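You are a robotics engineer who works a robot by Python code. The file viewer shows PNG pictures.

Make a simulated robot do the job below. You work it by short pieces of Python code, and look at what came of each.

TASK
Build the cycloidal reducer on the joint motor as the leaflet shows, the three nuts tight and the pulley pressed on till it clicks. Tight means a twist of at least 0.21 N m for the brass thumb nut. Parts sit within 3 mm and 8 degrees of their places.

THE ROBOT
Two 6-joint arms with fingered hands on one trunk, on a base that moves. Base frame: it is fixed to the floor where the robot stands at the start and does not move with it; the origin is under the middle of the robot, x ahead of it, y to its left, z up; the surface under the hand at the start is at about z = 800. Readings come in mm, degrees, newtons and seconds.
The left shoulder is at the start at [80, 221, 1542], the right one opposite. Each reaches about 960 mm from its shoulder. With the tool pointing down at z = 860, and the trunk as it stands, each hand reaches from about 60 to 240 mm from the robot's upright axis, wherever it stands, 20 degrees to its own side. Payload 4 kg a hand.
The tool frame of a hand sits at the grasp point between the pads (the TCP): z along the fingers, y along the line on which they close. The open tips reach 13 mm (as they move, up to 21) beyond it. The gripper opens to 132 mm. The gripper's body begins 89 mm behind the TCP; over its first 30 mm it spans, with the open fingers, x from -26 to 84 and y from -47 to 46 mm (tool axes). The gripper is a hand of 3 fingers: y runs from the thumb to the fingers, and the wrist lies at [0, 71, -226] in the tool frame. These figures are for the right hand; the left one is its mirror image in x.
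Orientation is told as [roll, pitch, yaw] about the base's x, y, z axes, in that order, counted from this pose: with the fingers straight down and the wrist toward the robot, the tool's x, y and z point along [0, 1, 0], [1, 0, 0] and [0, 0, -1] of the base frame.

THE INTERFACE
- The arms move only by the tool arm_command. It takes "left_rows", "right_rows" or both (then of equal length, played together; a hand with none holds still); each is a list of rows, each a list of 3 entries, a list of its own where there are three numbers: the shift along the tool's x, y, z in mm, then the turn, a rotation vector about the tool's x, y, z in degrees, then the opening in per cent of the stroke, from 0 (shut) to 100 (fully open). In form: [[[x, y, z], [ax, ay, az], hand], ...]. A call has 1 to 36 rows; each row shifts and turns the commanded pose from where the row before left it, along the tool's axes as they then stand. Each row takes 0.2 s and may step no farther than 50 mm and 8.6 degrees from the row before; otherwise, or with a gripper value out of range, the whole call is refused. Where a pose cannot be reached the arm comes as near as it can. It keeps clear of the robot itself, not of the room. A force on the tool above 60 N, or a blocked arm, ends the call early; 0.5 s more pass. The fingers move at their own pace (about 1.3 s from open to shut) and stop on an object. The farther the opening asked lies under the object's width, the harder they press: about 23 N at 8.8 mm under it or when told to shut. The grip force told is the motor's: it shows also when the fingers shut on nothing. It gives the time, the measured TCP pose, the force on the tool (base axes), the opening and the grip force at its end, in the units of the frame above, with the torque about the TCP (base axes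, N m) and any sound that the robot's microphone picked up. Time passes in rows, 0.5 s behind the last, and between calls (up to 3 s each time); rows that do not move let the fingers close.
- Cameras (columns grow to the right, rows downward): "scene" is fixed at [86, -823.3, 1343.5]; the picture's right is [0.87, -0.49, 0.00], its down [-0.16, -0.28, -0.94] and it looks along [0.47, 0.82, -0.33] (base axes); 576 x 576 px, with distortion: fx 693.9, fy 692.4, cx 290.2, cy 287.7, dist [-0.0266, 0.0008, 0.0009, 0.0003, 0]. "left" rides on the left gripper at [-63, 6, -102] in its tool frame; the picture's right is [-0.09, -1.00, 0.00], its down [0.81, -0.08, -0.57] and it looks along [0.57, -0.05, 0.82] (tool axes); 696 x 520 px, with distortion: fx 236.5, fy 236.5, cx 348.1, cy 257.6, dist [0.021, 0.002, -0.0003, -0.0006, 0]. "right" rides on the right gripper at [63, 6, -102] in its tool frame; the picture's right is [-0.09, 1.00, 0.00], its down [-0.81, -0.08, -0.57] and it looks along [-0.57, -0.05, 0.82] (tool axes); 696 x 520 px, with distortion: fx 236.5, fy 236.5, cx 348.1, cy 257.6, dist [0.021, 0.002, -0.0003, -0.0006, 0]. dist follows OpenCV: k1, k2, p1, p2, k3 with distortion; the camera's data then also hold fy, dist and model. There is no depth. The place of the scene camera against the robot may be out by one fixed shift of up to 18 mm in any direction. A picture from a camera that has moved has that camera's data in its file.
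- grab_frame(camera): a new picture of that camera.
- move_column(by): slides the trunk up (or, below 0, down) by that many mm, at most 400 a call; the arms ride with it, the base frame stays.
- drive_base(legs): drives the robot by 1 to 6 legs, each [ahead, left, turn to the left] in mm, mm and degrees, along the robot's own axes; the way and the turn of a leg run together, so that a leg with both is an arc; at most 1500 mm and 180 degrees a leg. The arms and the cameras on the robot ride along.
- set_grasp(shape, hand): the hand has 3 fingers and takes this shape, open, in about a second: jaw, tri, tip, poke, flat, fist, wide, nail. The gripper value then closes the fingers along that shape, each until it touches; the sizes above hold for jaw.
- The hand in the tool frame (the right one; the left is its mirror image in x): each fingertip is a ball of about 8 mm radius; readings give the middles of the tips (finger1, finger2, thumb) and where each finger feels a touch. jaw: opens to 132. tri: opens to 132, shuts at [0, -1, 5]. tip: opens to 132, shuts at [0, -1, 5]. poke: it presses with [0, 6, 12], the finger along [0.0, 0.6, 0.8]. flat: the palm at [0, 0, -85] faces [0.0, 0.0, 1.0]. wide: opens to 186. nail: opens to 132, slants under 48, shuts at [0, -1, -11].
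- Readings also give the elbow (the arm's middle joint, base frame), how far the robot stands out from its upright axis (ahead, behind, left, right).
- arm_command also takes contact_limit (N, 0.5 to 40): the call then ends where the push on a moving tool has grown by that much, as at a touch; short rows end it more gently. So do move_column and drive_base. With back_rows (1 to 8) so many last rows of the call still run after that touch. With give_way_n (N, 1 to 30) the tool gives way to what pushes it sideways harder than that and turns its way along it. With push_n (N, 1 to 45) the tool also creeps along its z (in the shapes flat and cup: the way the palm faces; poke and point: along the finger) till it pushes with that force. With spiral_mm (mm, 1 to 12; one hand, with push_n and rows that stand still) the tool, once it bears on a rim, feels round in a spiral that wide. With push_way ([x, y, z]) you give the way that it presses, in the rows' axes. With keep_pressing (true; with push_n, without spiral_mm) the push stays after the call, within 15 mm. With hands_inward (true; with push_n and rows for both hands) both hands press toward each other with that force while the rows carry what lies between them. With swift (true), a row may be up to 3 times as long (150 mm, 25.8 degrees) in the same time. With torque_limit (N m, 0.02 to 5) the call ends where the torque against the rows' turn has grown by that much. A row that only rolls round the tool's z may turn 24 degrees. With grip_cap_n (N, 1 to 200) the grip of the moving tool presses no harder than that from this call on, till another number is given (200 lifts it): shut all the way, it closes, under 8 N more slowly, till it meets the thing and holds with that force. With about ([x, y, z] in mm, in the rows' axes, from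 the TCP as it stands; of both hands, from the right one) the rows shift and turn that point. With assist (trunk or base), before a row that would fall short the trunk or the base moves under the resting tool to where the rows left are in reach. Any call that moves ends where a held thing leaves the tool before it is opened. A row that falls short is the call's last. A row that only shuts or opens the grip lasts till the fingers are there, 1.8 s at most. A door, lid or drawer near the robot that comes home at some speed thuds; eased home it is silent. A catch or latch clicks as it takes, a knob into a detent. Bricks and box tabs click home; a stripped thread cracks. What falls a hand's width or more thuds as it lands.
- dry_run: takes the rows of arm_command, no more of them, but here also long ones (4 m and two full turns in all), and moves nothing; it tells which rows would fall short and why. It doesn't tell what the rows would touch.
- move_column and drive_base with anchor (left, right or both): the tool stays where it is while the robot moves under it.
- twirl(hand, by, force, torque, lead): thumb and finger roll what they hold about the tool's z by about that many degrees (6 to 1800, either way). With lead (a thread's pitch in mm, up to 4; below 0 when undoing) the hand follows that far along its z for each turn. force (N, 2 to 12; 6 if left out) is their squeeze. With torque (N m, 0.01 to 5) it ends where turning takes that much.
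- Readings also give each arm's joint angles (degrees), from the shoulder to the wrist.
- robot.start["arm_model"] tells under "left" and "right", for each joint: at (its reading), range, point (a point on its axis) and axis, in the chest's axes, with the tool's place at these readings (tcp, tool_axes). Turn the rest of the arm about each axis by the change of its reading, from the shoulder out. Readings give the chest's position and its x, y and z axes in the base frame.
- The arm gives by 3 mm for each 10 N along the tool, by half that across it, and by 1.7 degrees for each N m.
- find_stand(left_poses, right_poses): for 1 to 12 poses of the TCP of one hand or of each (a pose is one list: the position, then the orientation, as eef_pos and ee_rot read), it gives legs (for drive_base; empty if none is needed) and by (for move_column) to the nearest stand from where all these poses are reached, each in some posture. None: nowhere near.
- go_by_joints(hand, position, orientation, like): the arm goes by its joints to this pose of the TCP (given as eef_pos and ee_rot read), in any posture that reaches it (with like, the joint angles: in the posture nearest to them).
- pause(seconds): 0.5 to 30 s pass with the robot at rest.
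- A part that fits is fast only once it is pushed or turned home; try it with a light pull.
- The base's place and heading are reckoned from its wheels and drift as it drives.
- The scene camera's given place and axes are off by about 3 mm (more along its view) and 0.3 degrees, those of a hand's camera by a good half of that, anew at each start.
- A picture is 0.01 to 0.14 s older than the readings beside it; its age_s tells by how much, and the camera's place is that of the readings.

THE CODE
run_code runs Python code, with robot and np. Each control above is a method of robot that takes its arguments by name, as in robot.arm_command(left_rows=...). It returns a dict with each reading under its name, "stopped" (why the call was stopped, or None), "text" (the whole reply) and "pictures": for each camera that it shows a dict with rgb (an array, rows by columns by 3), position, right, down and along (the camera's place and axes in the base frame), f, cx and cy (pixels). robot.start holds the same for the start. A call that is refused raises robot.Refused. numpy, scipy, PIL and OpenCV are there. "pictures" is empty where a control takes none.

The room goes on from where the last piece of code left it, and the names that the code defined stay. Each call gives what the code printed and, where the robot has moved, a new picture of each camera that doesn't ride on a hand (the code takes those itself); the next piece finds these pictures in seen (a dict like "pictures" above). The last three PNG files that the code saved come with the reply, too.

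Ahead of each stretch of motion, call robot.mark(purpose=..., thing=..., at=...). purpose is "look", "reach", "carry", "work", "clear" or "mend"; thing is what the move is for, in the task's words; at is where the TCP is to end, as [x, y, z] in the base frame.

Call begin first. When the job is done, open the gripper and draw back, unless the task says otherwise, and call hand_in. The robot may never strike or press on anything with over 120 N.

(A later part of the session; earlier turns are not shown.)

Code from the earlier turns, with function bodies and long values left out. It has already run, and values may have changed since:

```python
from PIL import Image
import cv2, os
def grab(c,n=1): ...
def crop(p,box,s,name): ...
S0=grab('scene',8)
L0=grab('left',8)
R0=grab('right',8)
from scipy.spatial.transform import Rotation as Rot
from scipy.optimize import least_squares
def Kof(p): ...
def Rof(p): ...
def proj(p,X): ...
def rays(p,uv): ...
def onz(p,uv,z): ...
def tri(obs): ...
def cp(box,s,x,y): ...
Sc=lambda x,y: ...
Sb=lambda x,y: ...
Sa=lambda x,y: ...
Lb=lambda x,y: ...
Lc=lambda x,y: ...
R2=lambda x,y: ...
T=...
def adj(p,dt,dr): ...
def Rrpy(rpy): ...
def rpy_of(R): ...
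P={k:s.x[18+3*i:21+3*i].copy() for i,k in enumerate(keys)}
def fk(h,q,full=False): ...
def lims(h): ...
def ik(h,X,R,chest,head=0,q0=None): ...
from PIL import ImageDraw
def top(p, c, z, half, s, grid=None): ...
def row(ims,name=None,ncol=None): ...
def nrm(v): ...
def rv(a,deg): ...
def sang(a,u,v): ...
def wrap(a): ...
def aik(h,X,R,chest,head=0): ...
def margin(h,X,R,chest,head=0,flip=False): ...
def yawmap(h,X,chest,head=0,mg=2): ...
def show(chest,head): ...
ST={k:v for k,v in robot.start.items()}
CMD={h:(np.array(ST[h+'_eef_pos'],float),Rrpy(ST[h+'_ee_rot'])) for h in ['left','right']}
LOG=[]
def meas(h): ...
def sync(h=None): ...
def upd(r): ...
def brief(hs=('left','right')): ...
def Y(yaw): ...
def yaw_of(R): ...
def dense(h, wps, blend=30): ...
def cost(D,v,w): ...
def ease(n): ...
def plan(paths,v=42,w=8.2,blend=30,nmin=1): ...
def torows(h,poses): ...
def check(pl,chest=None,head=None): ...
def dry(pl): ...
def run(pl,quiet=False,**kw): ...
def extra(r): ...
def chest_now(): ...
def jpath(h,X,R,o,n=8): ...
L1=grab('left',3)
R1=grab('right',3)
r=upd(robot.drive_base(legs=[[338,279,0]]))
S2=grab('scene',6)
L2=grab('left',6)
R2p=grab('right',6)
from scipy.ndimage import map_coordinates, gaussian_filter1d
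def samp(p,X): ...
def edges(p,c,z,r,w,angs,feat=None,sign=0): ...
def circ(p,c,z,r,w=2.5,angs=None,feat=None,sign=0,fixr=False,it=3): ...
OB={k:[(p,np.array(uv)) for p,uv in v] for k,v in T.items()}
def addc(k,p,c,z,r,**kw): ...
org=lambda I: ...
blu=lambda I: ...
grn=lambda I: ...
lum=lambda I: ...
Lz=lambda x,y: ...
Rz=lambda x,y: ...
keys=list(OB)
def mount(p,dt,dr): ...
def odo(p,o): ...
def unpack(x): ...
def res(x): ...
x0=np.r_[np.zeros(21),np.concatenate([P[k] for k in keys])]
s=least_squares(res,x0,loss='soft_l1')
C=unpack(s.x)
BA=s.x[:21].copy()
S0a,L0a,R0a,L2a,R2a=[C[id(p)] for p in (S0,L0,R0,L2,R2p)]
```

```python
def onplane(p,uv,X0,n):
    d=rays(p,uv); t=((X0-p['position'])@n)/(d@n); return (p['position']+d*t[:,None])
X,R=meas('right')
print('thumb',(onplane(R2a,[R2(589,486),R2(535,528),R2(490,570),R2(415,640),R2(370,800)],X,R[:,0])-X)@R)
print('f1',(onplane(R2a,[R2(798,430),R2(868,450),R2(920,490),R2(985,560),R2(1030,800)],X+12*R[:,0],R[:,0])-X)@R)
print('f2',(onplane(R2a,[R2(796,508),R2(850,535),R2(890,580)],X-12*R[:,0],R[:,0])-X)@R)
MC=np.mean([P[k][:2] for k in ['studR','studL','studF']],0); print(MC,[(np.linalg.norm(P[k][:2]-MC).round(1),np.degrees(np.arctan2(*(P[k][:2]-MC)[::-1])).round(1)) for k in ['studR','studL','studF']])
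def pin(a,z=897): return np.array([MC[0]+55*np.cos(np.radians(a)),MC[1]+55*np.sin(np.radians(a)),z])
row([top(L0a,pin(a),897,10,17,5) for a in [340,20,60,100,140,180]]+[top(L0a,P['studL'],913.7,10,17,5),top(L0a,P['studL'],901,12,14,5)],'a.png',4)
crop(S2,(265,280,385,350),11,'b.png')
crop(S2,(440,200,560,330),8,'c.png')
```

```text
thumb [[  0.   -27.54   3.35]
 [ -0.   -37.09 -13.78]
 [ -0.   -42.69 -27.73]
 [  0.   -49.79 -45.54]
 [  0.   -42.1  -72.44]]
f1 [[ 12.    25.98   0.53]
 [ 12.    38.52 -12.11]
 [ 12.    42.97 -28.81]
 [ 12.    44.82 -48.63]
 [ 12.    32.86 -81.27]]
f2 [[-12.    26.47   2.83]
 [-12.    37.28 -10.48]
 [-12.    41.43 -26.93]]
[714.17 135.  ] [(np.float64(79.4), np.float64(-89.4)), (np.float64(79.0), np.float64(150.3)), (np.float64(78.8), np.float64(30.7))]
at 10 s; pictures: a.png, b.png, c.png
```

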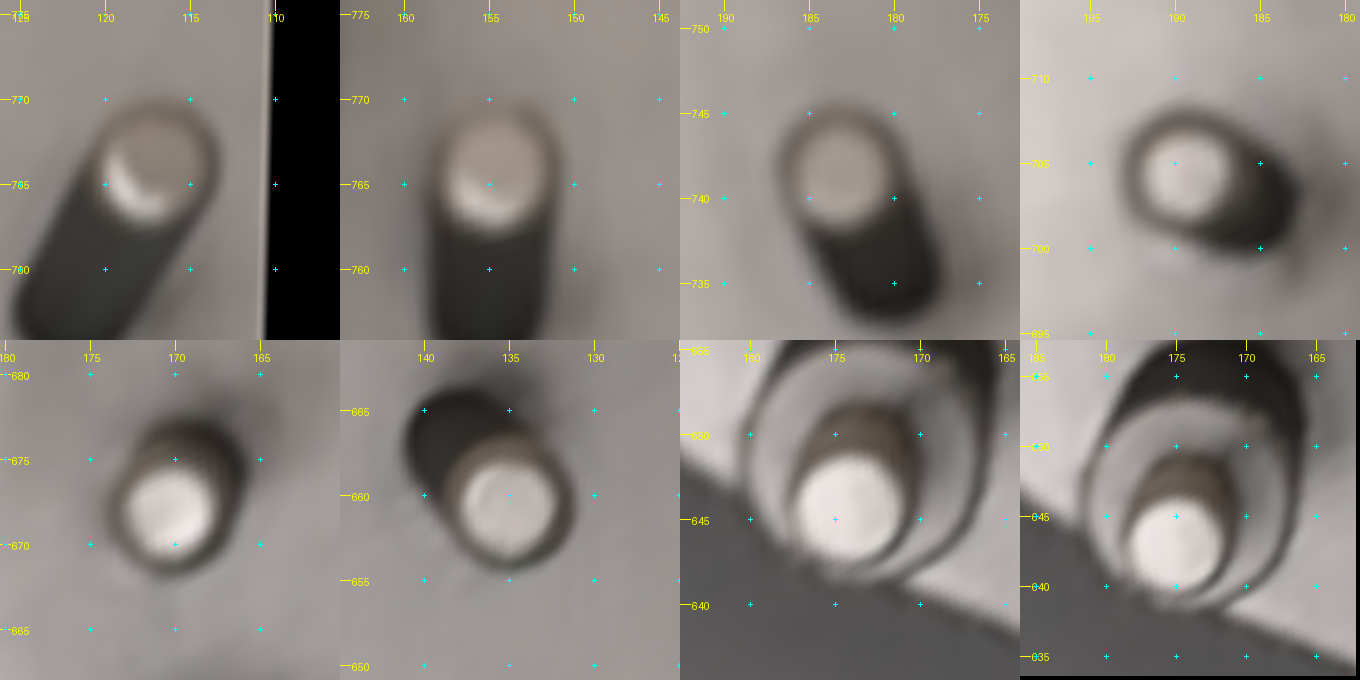

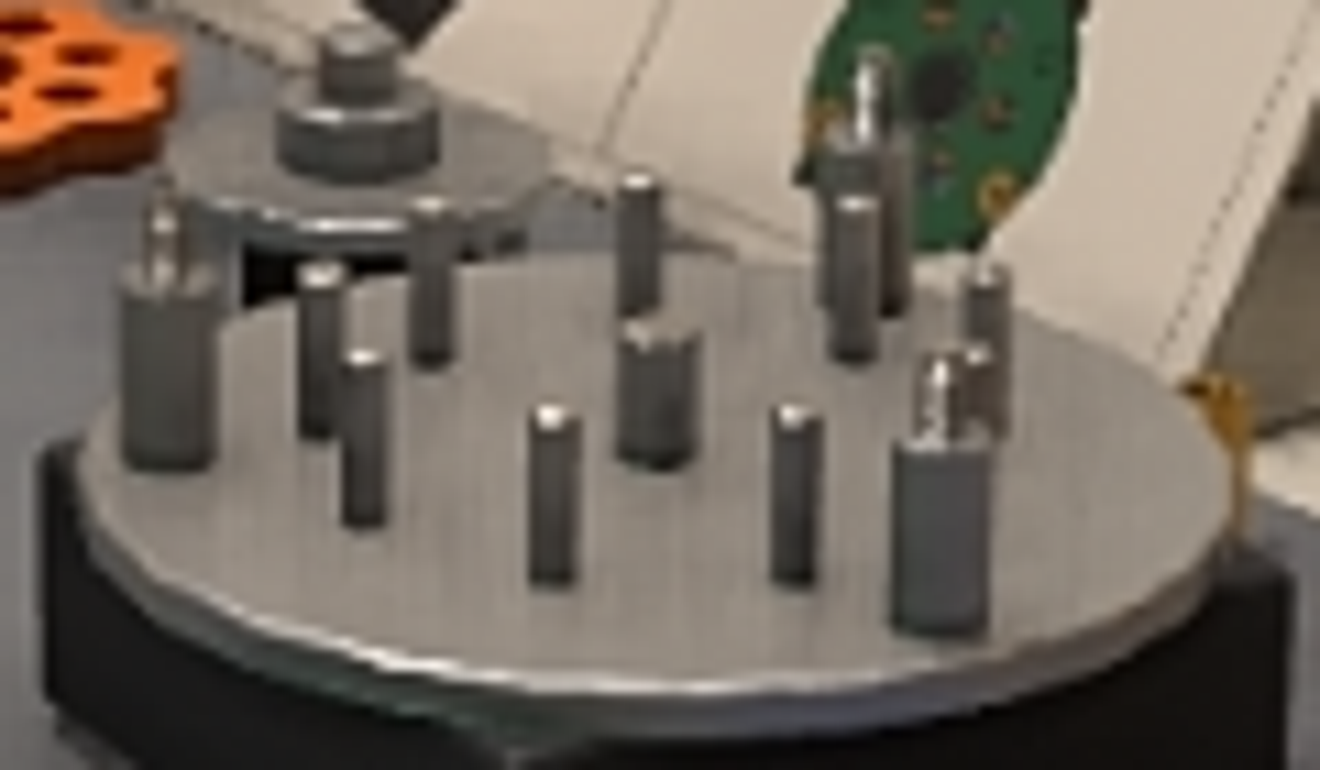

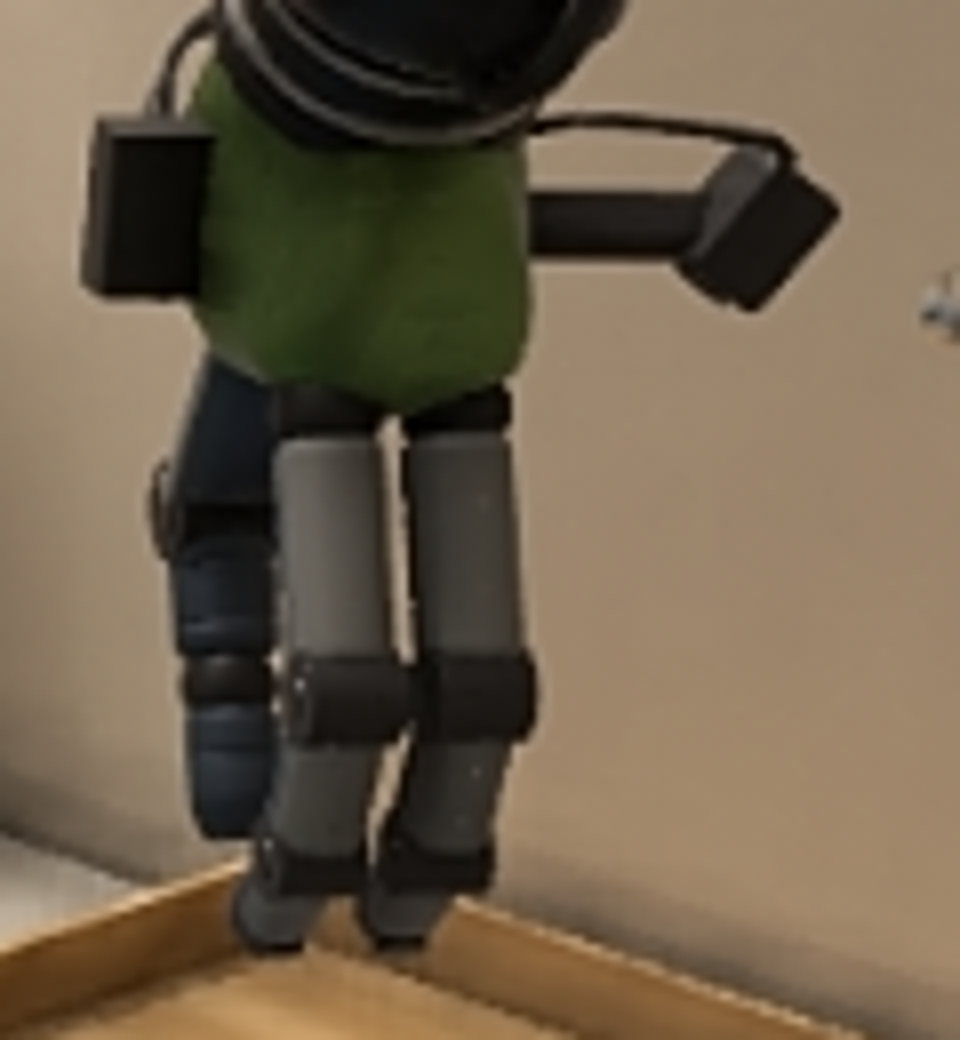

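```python
def finger_pts(gap):
    t=gap/2+8.5; out=[]
    for x,sg,ks in [(12,1,[(0,4.8,8),(14,-10,8.5),(27,-42,10)]),(-12,1,[(0,4.8,8),(14,-10,8.5),(27,-42,10)]),(0,-1,[(0,3.6,8),(13,-13,8.5),(28,-45,10)])]:
        for a,b in zip(ks[:-1],ks[1:]):
            for u in np.linspace(0,1,8):
                k=np.array(a)*(1-u)+np.array(b)*u; out.append([x,sg*(t+k[0])-.5,k[1],k[2]])
    return np.array(out)
def clear(X,R,gap,obst):
    F=finger_pts(gap); W=X+F[:,:3]@R.T; m=99
    for (x,y,ztop,r) in obst:
        dr=np.maximum(np.hypot(W[:,0]-x,W[:,1]-y)-r,0); dz=np.maximum(W[:,2]-ztop,0); m=min(m,(np.hypot(dr,dz)-F[:,3]).min())
    return m
PINS=list(range(20,360,40)); ch,hd=chest_now()
studs=[(*P[k][:2],901,8) for k in ['studR','studL','studF']]+[(*P[k][:2],914,4) for k in ['studR','studL','studF']]
for h,ys in [('right',range(-160,-40,10)),('left',range(20,140,10))]:
    print(h,'    ',' '.join('%5d'%y for y in ys))
    for a in PINS:
        ob=studs+[(*pin(b)[:2],899,8) for b in PINS if b!=a]+[(*MC,891.5,7)]; o=[]
        for y in ys:
            R=Y(y); X=pin(a,897.5)-R[:,1]*2.3
            ok=margin(h,X,R,ch,hd)[0]>2 and margin(h,X+[0,0,50],R,ch,hd)[0]>2
            o.append('%4.0f%s'%(clear(X,R,17,ob),' ' if ok else 'x'))
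        print('  pin %3d'%a,' '.join(o))
```

```text
right       -160  -150  -140  -130  -120  -110  -100   -90   -80   -70   -60   -50
  pin  20   -1x   -6    -8    -8    -8    -8    -4    -0    -1    -3    -3    -4x
  pin  60   -3x   -2     1     4     7     4     1    -2    -3    -3    -1    -0x
  pin 100   -1x    2x   -1    -3    -3    -2     1     4     7     4     1    -2x
  pin 140   -8x   -8    -8    -5    -2     1    -1    -3    -3    -2     1     2x
  pin 180   13x    8     4     0    -2    -4    -3    -3    -4    -6    -3    -3x
  pin 220   13    16    15    16    13     8     4     0    -2    -4    -3x   -3x
  pin 260   -2     0    -1    -4    -6    -8    -8    -8    -8    -4x   -7x   -8x
  pin 300   -3    -5    -3    -4    -2    -5    -3     0     4     8    11x   14x
  pin 340   -3    -3    -1     2    -1    -3    -3    -4    -2     0     4x    8x
left         20    30    40    50    60    70    80    90   100   110   120   130
  pin  20   -8    -8    -8    -5    -6    -8    -8    -8    -8    -6    -3     0x
  pin  60   -3     0     3     7    11    13    13     8     4     0    -2    -4x
  pin 100   -3x   -4    -2     0     4     8    13    16    15    16    13     8x
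  pin 140   -4     0    -1    -3    -3    -4    -2     0    -1    -4    -7    -8x
  pin 180    1    -2    -3    -3    -1     0    -3    -5    -3    -4    -3x   -5x
  pin 220    1     4     7     4     1    -2    -3    -3    -1     2    -1x   -3 
  pin 260   -1    -3    -3    -2     1     2    -1    -6    -8    -8    -8x   -8x
  pin 300   -3    -3    -3    -6    -3    -3    -3    -2     1     4     7     4x
  pin 340    4     0    -2    -4    -3    -3    -1     2    -1    -3    -3    -2x
at 10 s; pictures: none, as the robot has not moved
```

```python
MNT={'left':[],'right':[]}
MERR={'left':(BA[6:9].copy(),BA[9:12].copy()),'right':(BA[12:15].copy(),BA[15:18].copy())}
def note_mount(h,p,X,R): MNT[h].append((R.T@(p['position']-X),Rof(p)@R))
note_mount('left',L0,np.array(robot.start['left_eef_pos']),Rrpy(robot.start['left_ee_rot'])); note_mount('right',R0,np.array(robot.start['right_eef_pos']),Rrpy(robot.start['right_ee_rot']))
for h,p in [('left',L2),('right',R2p)]: note_mount(h,p,*meas(h))
lg=[l for l in LOG if l.get('time_s')==6.3][-1]
for h,p in [('left',L1),('right',R1)]: note_mount(h,p,np.array(lg[h+'_eef_pos']),Rrpy(lg[h+'_ee_rot']))
def mnt(h):
    t=np.mean([m[0] for m in MNT[h]],0); u,_,vt=np.linalg.svd(np.mean([m[1] for m in MNT[h]],0)); return t,u@vt
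PICS=[]
def look(h,n=4,syncit=True):
    p=grab(h,n); X,R=meas(h)
    if not PICS or not any(q['h']==h and q['t']==ST['time_s'] for q in PICS[-4:]): note_mount(h,p,X,R)
    t,M=mnt(h); Rt=Rof(p).T@M; Xt=p['position']-Rt@t
    q=mount(p,*MERR[h]); q.update(h=h,t=ST['time_s'],X=Xt,R=Rt,Xm=X,Rm=R,raw={k:p[k] for k in ['position','right','down','along']}); PICS.append(q)
    if syncit: CMD[h]=(Xt,Rt)
    return q
def pct(mm): return mm/1.32
SY=2.3
def over(c,z,yaw,off=(0,SY)):
    R=Y(yaw); return np.array([c[0],c[1],z])-R[:,0]*off[0]-R[:,1]*off[1]
sync()
pl=plan({'left':[(over(P['sl6'],866,100),100,pct(24))],'right':[(over(P['sl3'],866,-105),-105,pct(24))]},v=35)
check(pl)
robot.mark(purpose='reach',thing='brass roller',at=list(over(P['sl3'],866,-105)))
r=run(pl); extra(r)
pL=look('left'); pR=look('right')
for p in (pL,pR): print(p['X'],p['Xm'],rpy_of(p['R']),rpy_of(p['Rm']))
print(circ(pL,P['sl6'],841,4.6,sign=1),circ(pR,P['sl3'],841,4.6,sign=1),P['sl6'],P['sl3'])
row([crop(pL,(230,120,470,330),3,'t.png'),crop(pR,(230,120,470,330),3,'t.png')],'a.png'); os.remove('t.png')
```

```text
left 5 margins [12, 15, 18, 21, 22] end q [ 21.68   0.89  82.63  38.97 -92.79  76.81]
right 5 margins [11, 14, 16, 19, 20] end q [ 34.94  14.35  65.69  37.25 -94.75  68.64]
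left pos [777.9 575.8 866.8] rot [0.1, -0.3, 100.1] d(cmd) [-1.42  1.86  0.8 ] [0.28 0.15 0.1 ] F [0.4, 0.1, -0.1] T [0.01, 0.02, -0.03] gap 22.5 grip 0.0
right pos [ 813.  -133.3  866.3] rot [-0.2, -0.1, -105.0] d(cmd) [-1.05 -0.09  0.3 ] [-0.04  0.22 -0.  ] F [0.0, 0.9, 0.5] T [0.0, -0.02, 0.03] gap 22.7 grip 0.0
t 11.4 stopped None chest [341.9, 282.2, 1539.9]
  > left joints allow a turn about the tool's z of: [40.0, -80.0]
  > right joints allow a turn about the tool's z of: [90.0, -60.0]
[776.83 575.41 868.03] [777.9 575.8 866.8] [  0.13  -0.31 100.21] [  0.1  -0.3 100.1]
[ 813.19 -133.63  865.1 ] [ 813.  -133.3  866.3] [  -0.24   -0.03 -105.05] [  -0.2   -0.1 -105. ]
(array([777.92, 576.67, 841.  ]), 4.94, 0.14) (array([ 813.22, -136.14,  841.  ]), 4.89, 0.01) [778.92 576.2  840.97] [ 813.45 -135.43  840.84]
at 11 s; pictures: scene, a.png
```

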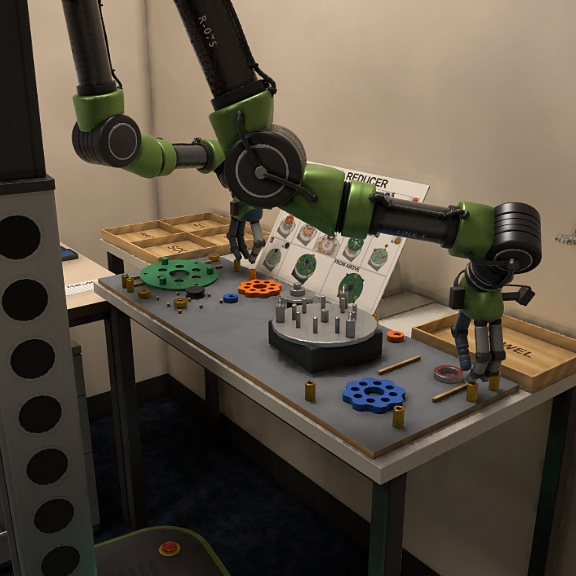

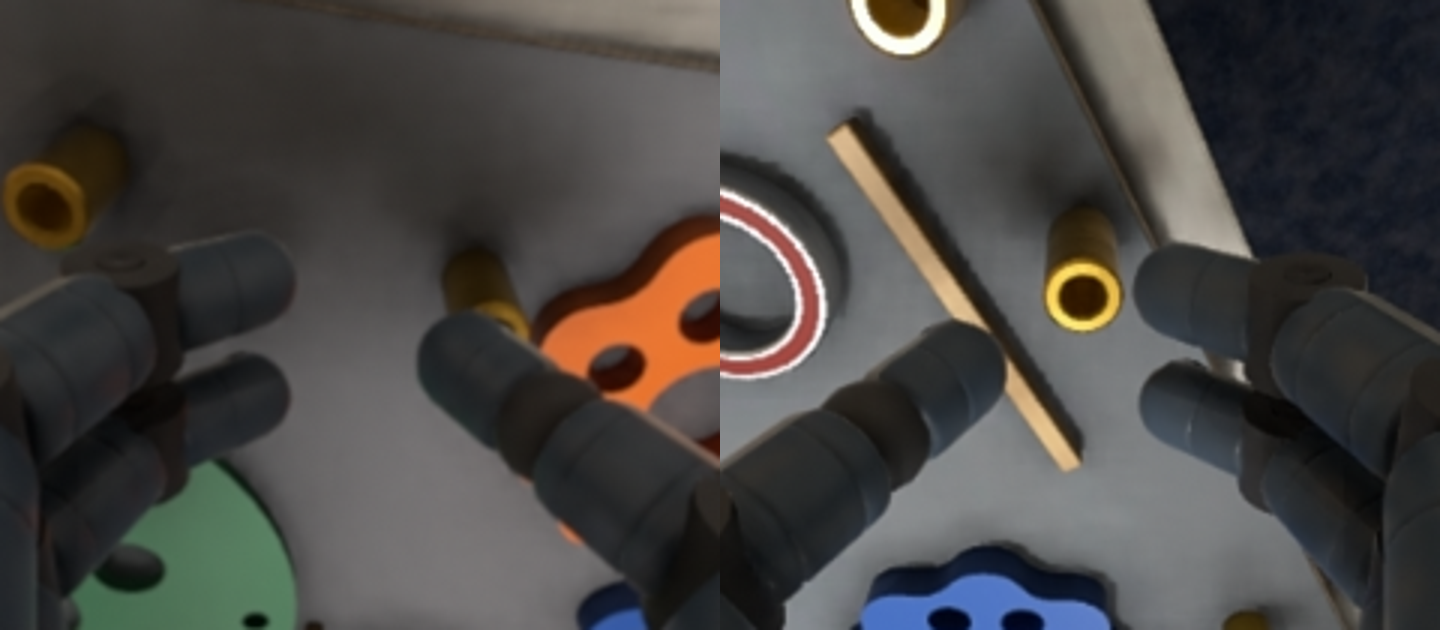

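```python
S3=grab('scene',6)
row([crop(S2,(200,220,300,310),7,'t.png'),crop(S3,(200,220,300,310),7,'t.png')],'a.png'); os.remove('t.png')
pL=look('left')
row([top(L2a,P['sl6'],841,70,5,10),top(pL,P['sl6'],841,70,5,10)],'b.png')
crop(pL,(0,0,696,520),2,'c.png')
print(pL['position'],pL['age_s'])
```

```text
[839.27 591.39 970.16] 0.035
at 11 s; pictures: a.png, b.png, c.png
```

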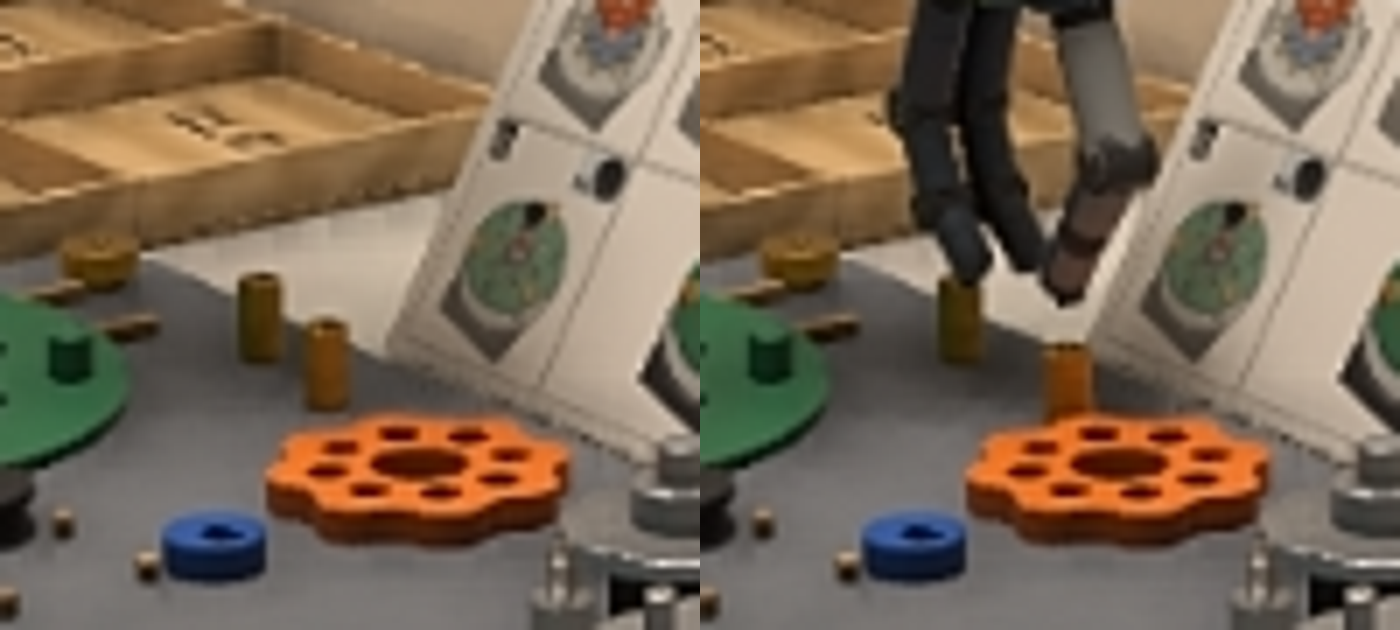

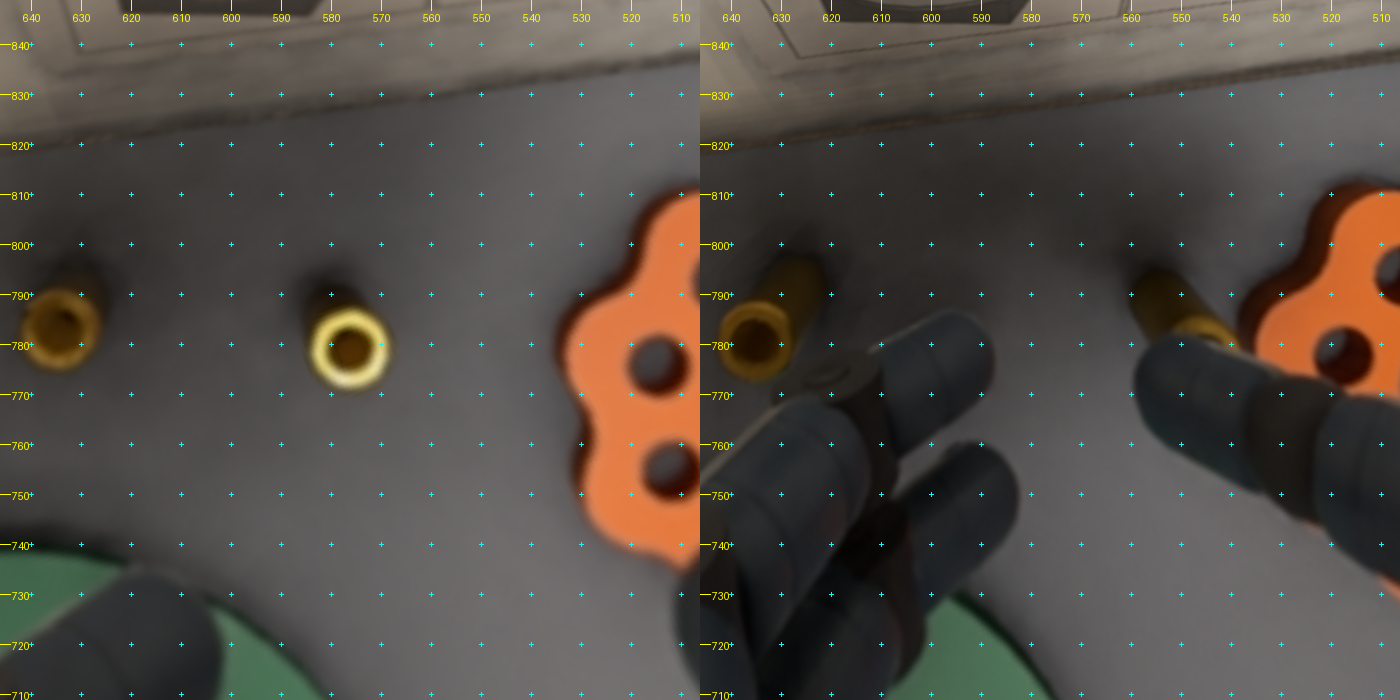

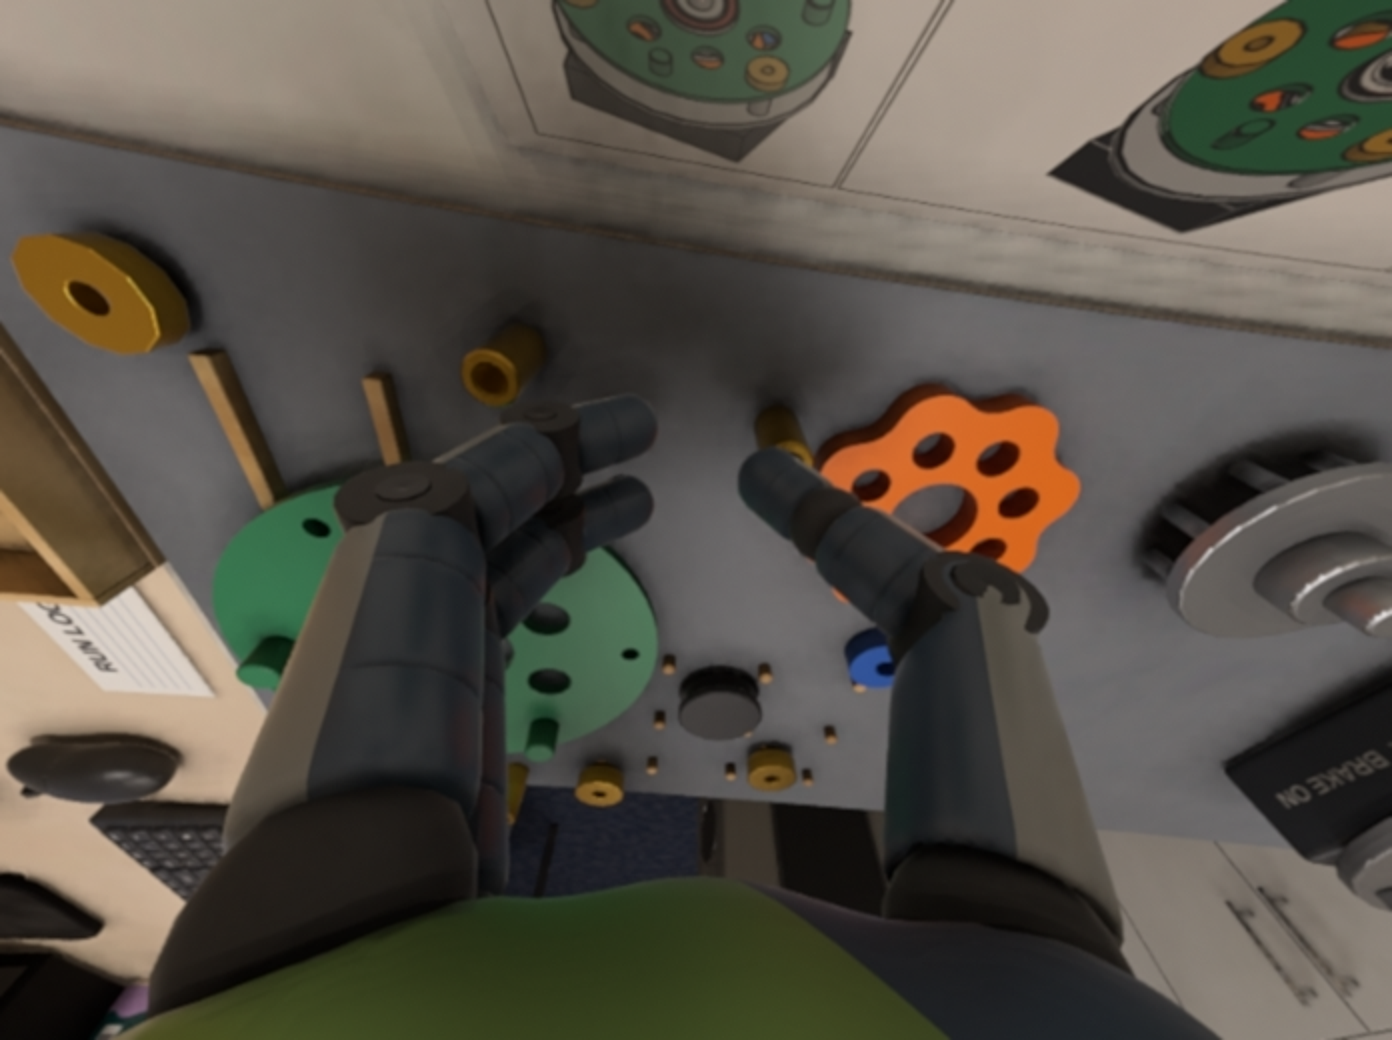

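```python
def setcam(q,Xt,Rt):
    t,M=mnt(q['h']); A=M@Rt.T; p=dict(q); p.update(position=Xt+Rt@t,right=A[0],down=A[1],along=A[2]); p=mount(p,*MERR[q['h']])
    for k in ['position','right','down','along']: q[k]=p[k]
    q['X']=Xt; q['R']=Rt; return q
def look(h,n=4,syncit=True):
    p=grab(h,n); X,R=meas(h)
    if not any(q['h']==h and q['t']==ST['time_s'] for q in PICS[-6:]): note_mount(h,p,X,R)
    t,M=mnt(h); Rc=Rof(p).T@M; Xc=p['position']-Rc@t
    Rt=Rot.from_matrix([Rc,R]).mean().as_matrix(); Xt=(Xc+X)/2
    q=dict(p); q.update(h=h,t=ST['time_s'],Xm=X,Rm=R,Xc=Xc,Rc=Rc,tips=np.array(ST[h+'_fingertips'])); setcam(q,Xt,Rt); PICS.append(q)
    if syncit: CMD[h]=(Xt,Rt)
    return q
pL=look('left'); pR=look('right')
print('sl7',circ(pL,P['sl7'],841,4.8,sign=1),'sl4',circ(pR,P['sl4'],841,4.8,sign=1))
S3a=dict(S0a); S3a['rgb']=S3['rgb']; S3a['f32']=S3['f32']
print(onz(S3a,cp((200,220),7,368,346),841),onz(S3a,cp((200,220),7,327-0,323),841))
c6=circ(pL,(777,546),841,8,angs=np.arange(-50,30,4),fixr=True,w=2); print(c6)
print(circ(pL,onz(pL,R2(776,425),812),812,8,angs=np.arange(-20,130,5),fixr=True,w=3))
c3=circ(pR,P['sl3'],841,4.8,sign=1)[0]; print(c3)
P['sl6']=np.array([776.5,546,841])
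GZ=841-5.5+4.4
robot.mark(purpose='reach',thing='brass roller',at=list(over(c3,GZ,-105)))
pl=plan({'left':[(over(P['sl6'],866,100),100,pct(24))],'right':[(over(c3,856,-105),-105,pct(24)),(over(c3,GZ,-105),-105,pct(24))]},v=12,blend=5)
r=run(pl); extra(r)
pL=look('left'); pR=look('right')
c6=circ(pL,P['sl6'],841,4.8,sign=1); c3=circ(pR,P['sl3'],841,4.8,sign=1); print(c6,c3)
print((c6[0]-pL['X'])@pL['R'],(c3[0]-pR['X'])@pR['R'])
def pair(ps,name='a.png',box=(230,120,470,330),s=3):
    row([Image.fromarray(p['rgb']).crop(box).resize((int((box[2]-box[0])*s),int((box[3]-box[1])*s)),Image.BICUBIC) for p in ps],name)
pair([pL,pR])
```

```text
sl7 (array([781.11, 635.27, 841.  ]), 4.86, 0.1) sl4 (array([ 869.8 , -126.53,  841.  ]), 4.91, 0.01)
[780.02 547.64 841.  ] [779.57 577.22 841.  ]
(array([778.09, 547.22, 841.  ]), 8.0, 0.09)
(array([778.36, 545.95, 812.  ]), 8.0, 0.1)
[ 812.86 -135.91  841.  ]
left pos [779.5 544.9 865.5] rot [-0.1, 0.3, 99.7] d(cmd) [ 2.6   1.17 -0.5 ] [-0.28 -0.15 -0.3 ] F [-0.8, -0.5, -0.8] T [0.01, -0.02, 0.01] gap 23.6 grip 0.0
right pos [ 814.  -133.3  841.5] rot [-0.1, -0.1, -105.0] d(cmd) [0.54 0.39 1.6 ] [-0.07  0.12 -0.  ] F [0.8, 0.7, -0.2] T [0.02, 0.03, -0.02] gap 23.5 grip 0.1
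t 12.7 stopped None chest [342.0, 282.1, 1539.9]
  > left joints allow a turn about the tool's z of: [50.0, -80.0]
  > right joints allow a turn about the tool's z of: [90.0, -250.0]
(array([779.78, 546.82, 841.  ]), 4.8, 0.09) (array([ 813.08, -136.02,  841.  ]), 4.97, 0.0)
[-1.24  1.87 24.58] [-0.48  2.71  0.49]
at 13 s; pictures: scene, a.png
```

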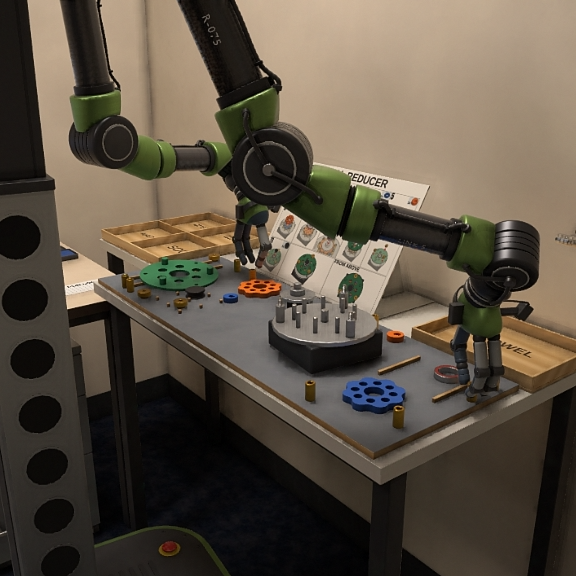

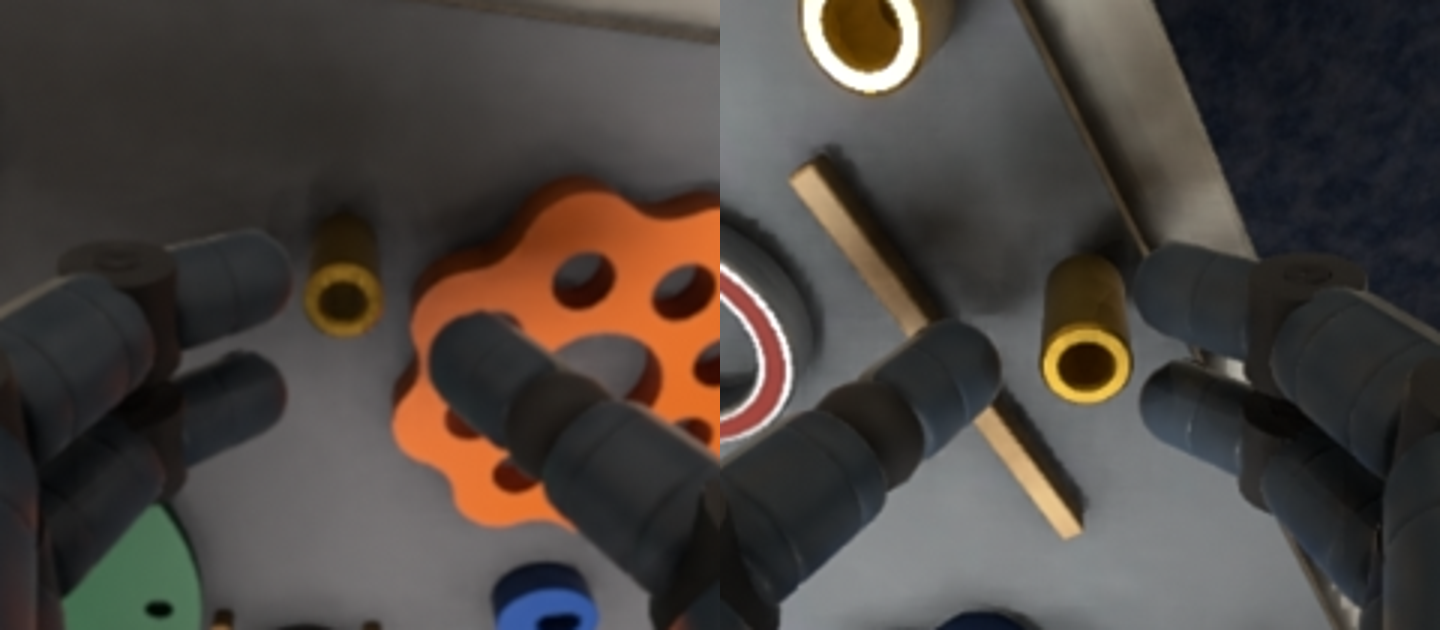

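```python
def sphere_out(p,c,r,n=60):
    d=c-p['position']; D=np.linalg.norm(d); d=d/D; a=nrm(np.cross(d,p['right'])); b=np.cross(d,a); t=np.linspace(0,2*np.pi,n)
    return c-d*r*r/D+r*np.sqrt(1-r*r/D/D)*(np.outer(np.cos(t),a)+np.outer(np.sin(t),b))
def ring(c,r,n=48,R=None):
    t=np.linspace(0,2*np.pi,n); o=np.c_[r*np.cos(t),r*np.sin(t),0*t]
    return np.array(c)+(o if R is None else o@R.T)
def ovl(p,curves,box=(250,150,450,310),s=4,gain=1.0):
    a=np.clip(p['rgb'].astype(float)*gain,0,255).astype(np.uint8)
    im=Image.fromarray(a).crop(box); im=im.resize((int(im.width*s),int(im.height*s)),Image.BICUBIC); d=ImageDraw.Draw(im)
    for cv in curves:
        col=(0,255,255)
        if isinstance(cv,tuple): cv,col=cv
        uv=(proj(p,cv)-box[:2]+.5)*s-.5
        for u,v in uv: d.point((u,v),fill=col); d.point((u+1,v),fill=col); d.point((u,v+1),fill=col)
    return im
row([ovl(p,[sphere_out(p,p['X']+p['R']@t,8) for t in p['tips']],box=(280,180,420,290),s=5,gain=1.5) for p in (pL,pR)],'a.png')
print(pL['tips'],pR['tips'])
for h in MNT: print(h,np.array([m[0] for m in MNT[h]]),mnt(h)[0])
```

```text
[[-12.2  19.8   5.2]
 [ 12.2  20.    5.1]
 [  0.2 -20.5   3.9]] [[ 12.   19.6   5.5]
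 [-11.9  19.7   4.9]
 [  0.3 -21.1   4. ]]
left [[ -63.9     5.78 -101.15]
 [ -64.31    5.33 -101.81]
 [ -65.67    4.24 -102.72]
 [ -63.18    5.   -103.49]
 [ -63.17    5.34 -102.22]] [ -64.05    5.14 -102.28]
right [[  61.03    6.37 -102.15]
 [  62.28    5.61 -102.23]
 [  62.37    4.71 -102.73]
 [  62.33    6.16 -100.71]
 [  62.92    6.15 -101.8 ]] [  62.19    5.8  -101.92]
at 13 s; pictures: a.png
```

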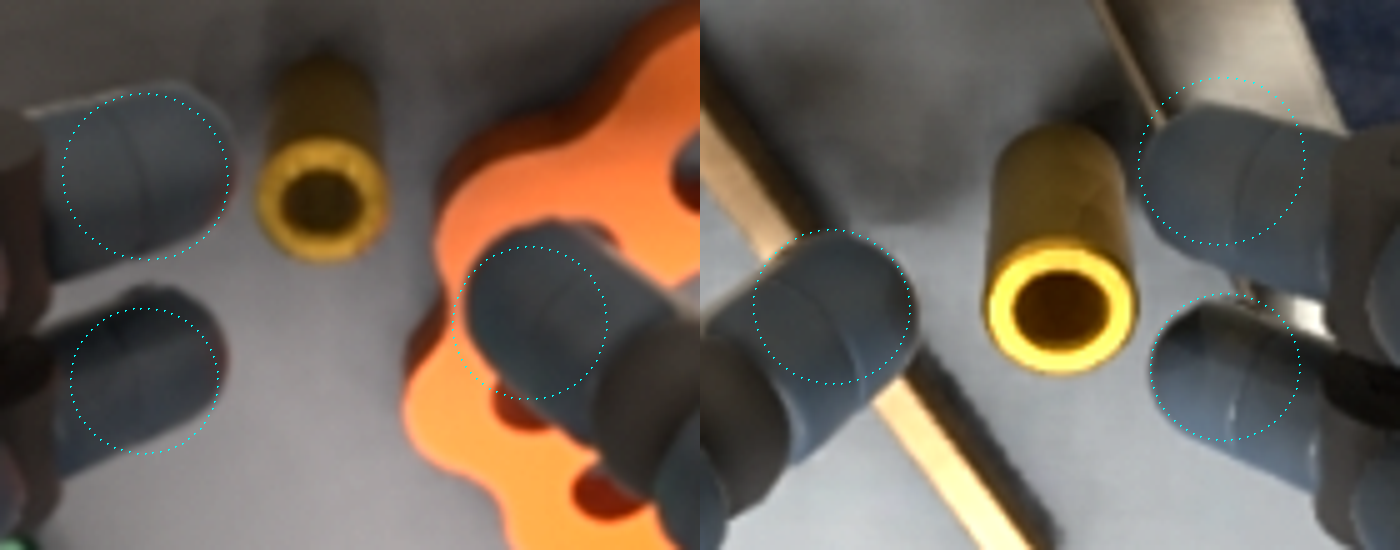

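```python
def mnt(h):
    Mx=np.diag([-1,1,1.]); sg=np.diag([-1,1,1.])
    ts=[m[0] for m in MNT['right']]+[Mx@m[0] for m in MNT['left']]
    Ms=[m[1] for m in MNT['right']]+[sg@m[1]@Mx for m in MNT['left']]
    t=np.mean(ts,0); u,_,vt=np.linalg.svd(np.mean(Ms,0)); M=u@vt
    return (t,M) if h=='right' else (Mx@t,sg@M@Mx)
_m={h:mnt(h) for h in MNT}; print(_m)
def mnt(h): return _m[h]
MERR={'left':(np.array([-0.85,1.0,0.]),BA[9:12].copy()),'right':(np.array([1.0,-0.2,0.]),BA[15:18].copy())}
pL=look('left'); pR=look('right')
row([ovl(p,[sphere_out(p,p['X']+p['R']@t,8) for t in p['tips']],box=(280,180,420,290),s=5,gain=1.5) for p in (pL,pR)],'b.png')
c6=circ(pL,P['sl6'],841,4.8,sign=1)[0]; c3=circ(pR,P['sl3'],841,4.8,sign=1)[0]
print(c6,c3,(c6-pL['X'])@pL['R'],(c3-pR['X'])@pR['R'])
```

```text
{'left': (array([ -63.12,    5.47, -102.1 ]), array([[-0.09, -1.  , -0.  ],
       [ 0.81, -0.08, -0.58],
       [ 0.57, -0.05,  0.82]])), 'right': (array([  63.12,    5.47, -102.1 ]), array([[-0.09,  1.  ,  0.  ],
       [-0.81, -0.08, -0.58],
       [-0.57, -0.05,  0.82]]))}
[778.28 547.35 841.  ] [ 814.08 -136.09  841.  ] [ 0.62  2.78 24.66] [0.96 2.36 0.39]
at 13 s; pictures: b.png
```

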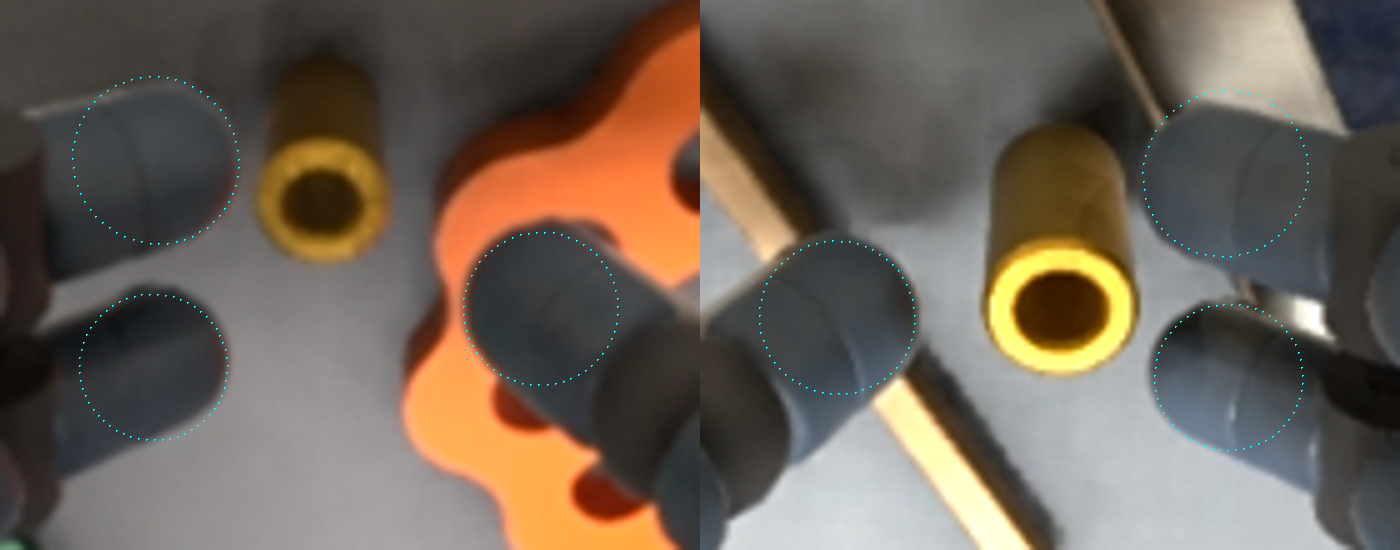

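```python
GZ=840.0
def cat(*pls):
    return {h:sum([p[h] for p in pls],[]) for h in pls[0]}
def hold(pl,n=1,**op):
    return {h:ps+[(ps[-1][0],ps[-1][1],op.get(h,ps[-1][2]))]*n for h,ps in pl.items()}
robot.mark(purpose='reach',thing='brass rollers',at=list(over(c6,GZ,100)))
pl=plan({'left':[(over(c6,856,100),100),(over(c6,GZ,100),100,pct(20))],'right':[(over(c3,GZ,-105),-105,pct(20))]},v=10,blend=5)
pl=hold(hold(pl,1),1,left=0,right=0)
r=run(pl,grip_cap_n=8); print(r['text'])
pL=look('left'); pR=look('right')
for p,c in [(pL,c6),(pR,c3)]:
    cc=circ(p,c,841,4.8,sign=1); print(cc,(cc[0]-p['X'])@p['R'])
row([ovl(p,[sphere_out(p,p['X']+p['R']@t,8) for t in p['tips']],box=(280,180,420,290),s=5,gain=1.5) for p in (pL,pR)],'b.png')
```

```text
left pos [776.8 545.2 839.1] rot [-0.3, -0.1, 100.2] d(cmd) [-1.88  0.12 -0.9 ] [ 0.15 -0.28  0.2 ] F [-0.2, 1.1, 0.6] T [0.01, -0.03, -0.01] gap 5.4 grip 8.0
right pos [ 815.3 -133.2  839.1] rot [0.4, 0.2, -105.2] d(cmd) [ 0.63  0.66 -0.9 ] [ 0.09 -0.44 -0.2 ] F [0.5, -0.2, 0.6] T [-0.02, -0.03, 0.02] gap 8.2 grip 7.5
t 15.4 stopped None chest [342.0, 282.1, 1539.9]
time_s: 15.4
left_eef_pos: [776.8, 545.2, 839.1]
left_ee_rot: [-0.3, -0.1, 100.2]
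left_ft_force: [-0.2, 1.1, 0.6]
left_mean force: [0.1, 0.16, 0.07]
left_wrist_torque: [0.01, -0.03, -0.01]
left_finger_gap: 5.4
left_gripper_force: 8.0
left_shape: tip
left_fingertips: [[-12.4, 9.9, 5.2], [11.6, 11.8, 5.4], [-0.1, -9.6, 4.4]]
left_touch: [[-6.1, 8.4, 5.2], [8.0, 8.2, 4.7], [0.8, -3.6, 4.1]]
left_joint angles: [17.4, -0.8, 0.0, 80.4, 39.7, -86.5, 77.4]
left_elbow: [448.0, 512.8, 1164.3]
right_eef_pos: [815.3, -133.2, 839.1]
right_ee_rot: [0.4, 0.2, -105.2]
right_ft_force: [0.5, -0.2, 0.6]
right_mean force: [0.22, -0.02, 0.09]
right_wrist_torque: [-0.02, -0.03, 0.02]
right_finger_gap: 8.2
right_gripper_force: 7.5
right_shape: tip
right_fingertips: [[12.2, 10.4, 4.6], [-12.2, 11.0, 5.5], [0.1, -11.9, 3.0]]
right_touch: [[6.1, 6.6, 4.5], [-7.8, 5.6, 5.1], [-1.0, -4.4, 2.8]]
right_joint angles: [35.6, 15.2, 0.0, 60.2, 37.5, -91.0, 65.0]
right_elbow: [530.4, -14.4, 1189.9]
left joints allow a turn about the tool's z of: [70.0, -80.0]
right joints allow a turn about the tool's z of: [90.0, -250.0]
trunk travel left (down, up): [-793.0, 47.0]
robot x, y, heading: [335.6, 284.9, 0.5]
stands out: [560.0, 290.0, 393.0, 554.0]
chest position: [342.0, 282.1, 1539.9]
chest axes: [[1.0, 0.0047, -0.002], [-0.0047, 1.0, 0.0004], [0.002, -0.0004, 1.0]]
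(array([776.79, 548.74, 841.  ]), 5.32, 0.25) [ 0.06  4.41 -1.5 ]
(array([ 813.53, -136.35,  841.  ]), 4.95, 0.09) [-1.36  2.61 -1.98]
at 15 s; pictures: scene, b.png
```

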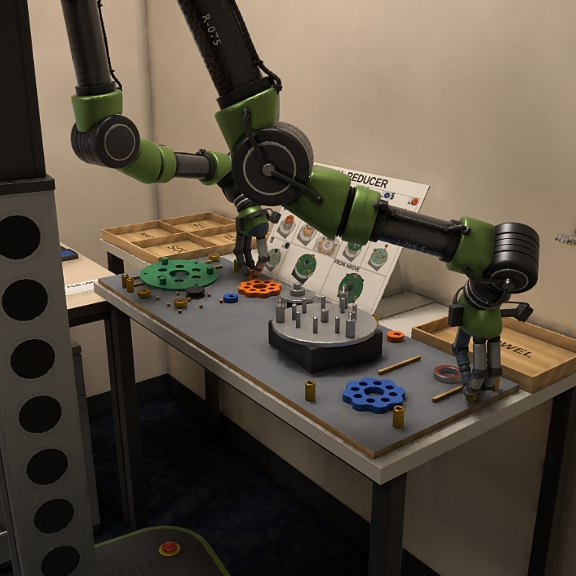

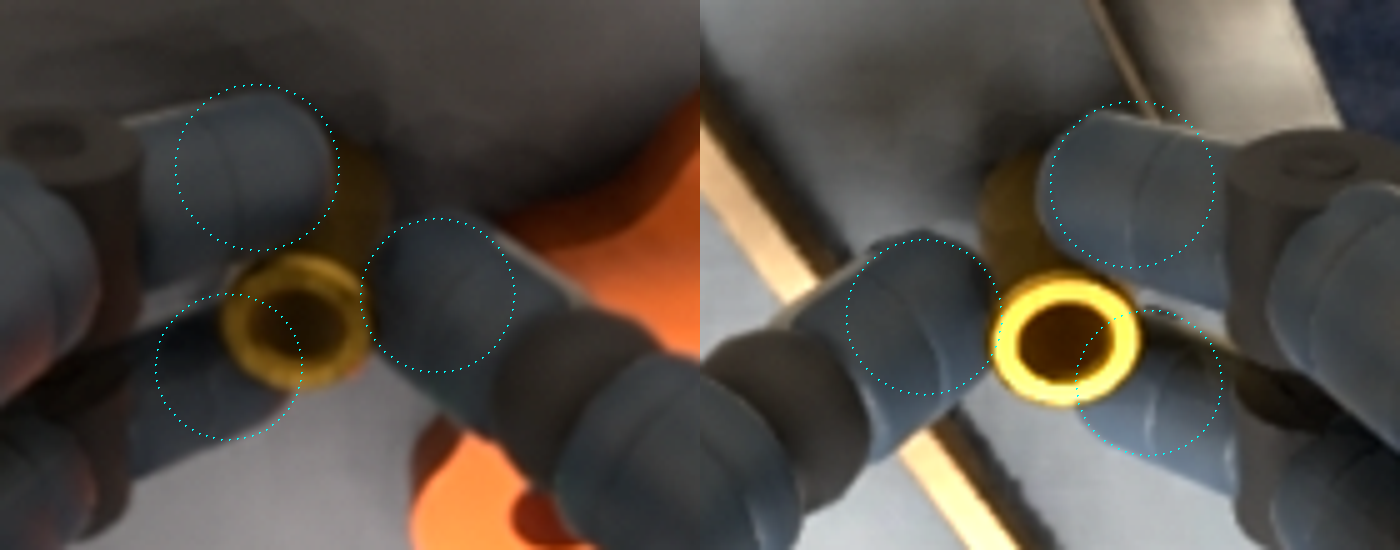

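```python
ZIN={'left':-1.4,'right':-1.5}   # roller top in tool z
SLH=29.0
HZ=897+SLH+6-1.5   # TCP height with the roller's foot 6 mm above the pin
tR=over(pin(20.5),HZ+2,-90,(-0.7,3)); tL=np.array([690,310,945.])
xr,xl=CMD['right'][0],CMD['left'][0]
pl=plan({'right':[(xr+[0,0,45],-105),([800,-30,962],-98),(tR+[0,0,28],-90),(tR,-90)],
         'left':[(xl+[0,0,50],100),([745,450,935],95),(tL,90)]},v=42,blend=35)
check(pl)
robot.mark(purpose='carry',thing='brass roller to its pin',at=list(tR))
r=run(pl); extra(r)
pL=look('left'); pR=look('right')
crop(pR,(120,40,580,400),3,'a.png')
row([ovl(p,[],box=(280,180,420,290),s=5,gain=1.3) for p in (pL,pR)],'b.png')
```

```text
right 11 margins [21, 15, 12, 9, 8, 10, 12, 15, 18, 21, 23] end q [ -3.92  -5.03 100.26  39.88 -91.5   96.72]
left 11 margins [26, 22, 21, 21, 21, 23, 26, 28, 31, 33, 34] end q [-24.28 -12.55 109.45  36.66 -80.5  113.22]
right pos [765.9 159.3 932.5] rot [-0.2, -0.2, -89.8] d(cmd) [-0.48  2.04  0.  ] [-0.2  0.2  0.2] F [0.6, -0.1, -0.4] T [-0.01, 0.0, 0.01] gap 7.7 grip 5.6
left pos [691.2 307.5 943.7] rot [0.3, -0.1, 90.2] d(cmd) [ 1.2 -2.5 -1.3] [0.1 0.3 0.2] F [-0.3, -0.5, 0.1] T [0.04, 0.02, -0.03] gap 5.4 grip 7.6
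t 18.2 stopped None chest [341.4, 281.8, 1540.1]
  > left joints allow a turn about the tool's z of: [50.0, -50.0]
  > right joints allow a turn about the tool's z of: [70.0, -40.0]
at 18 s; pictures: scene, a.png, b.png
```

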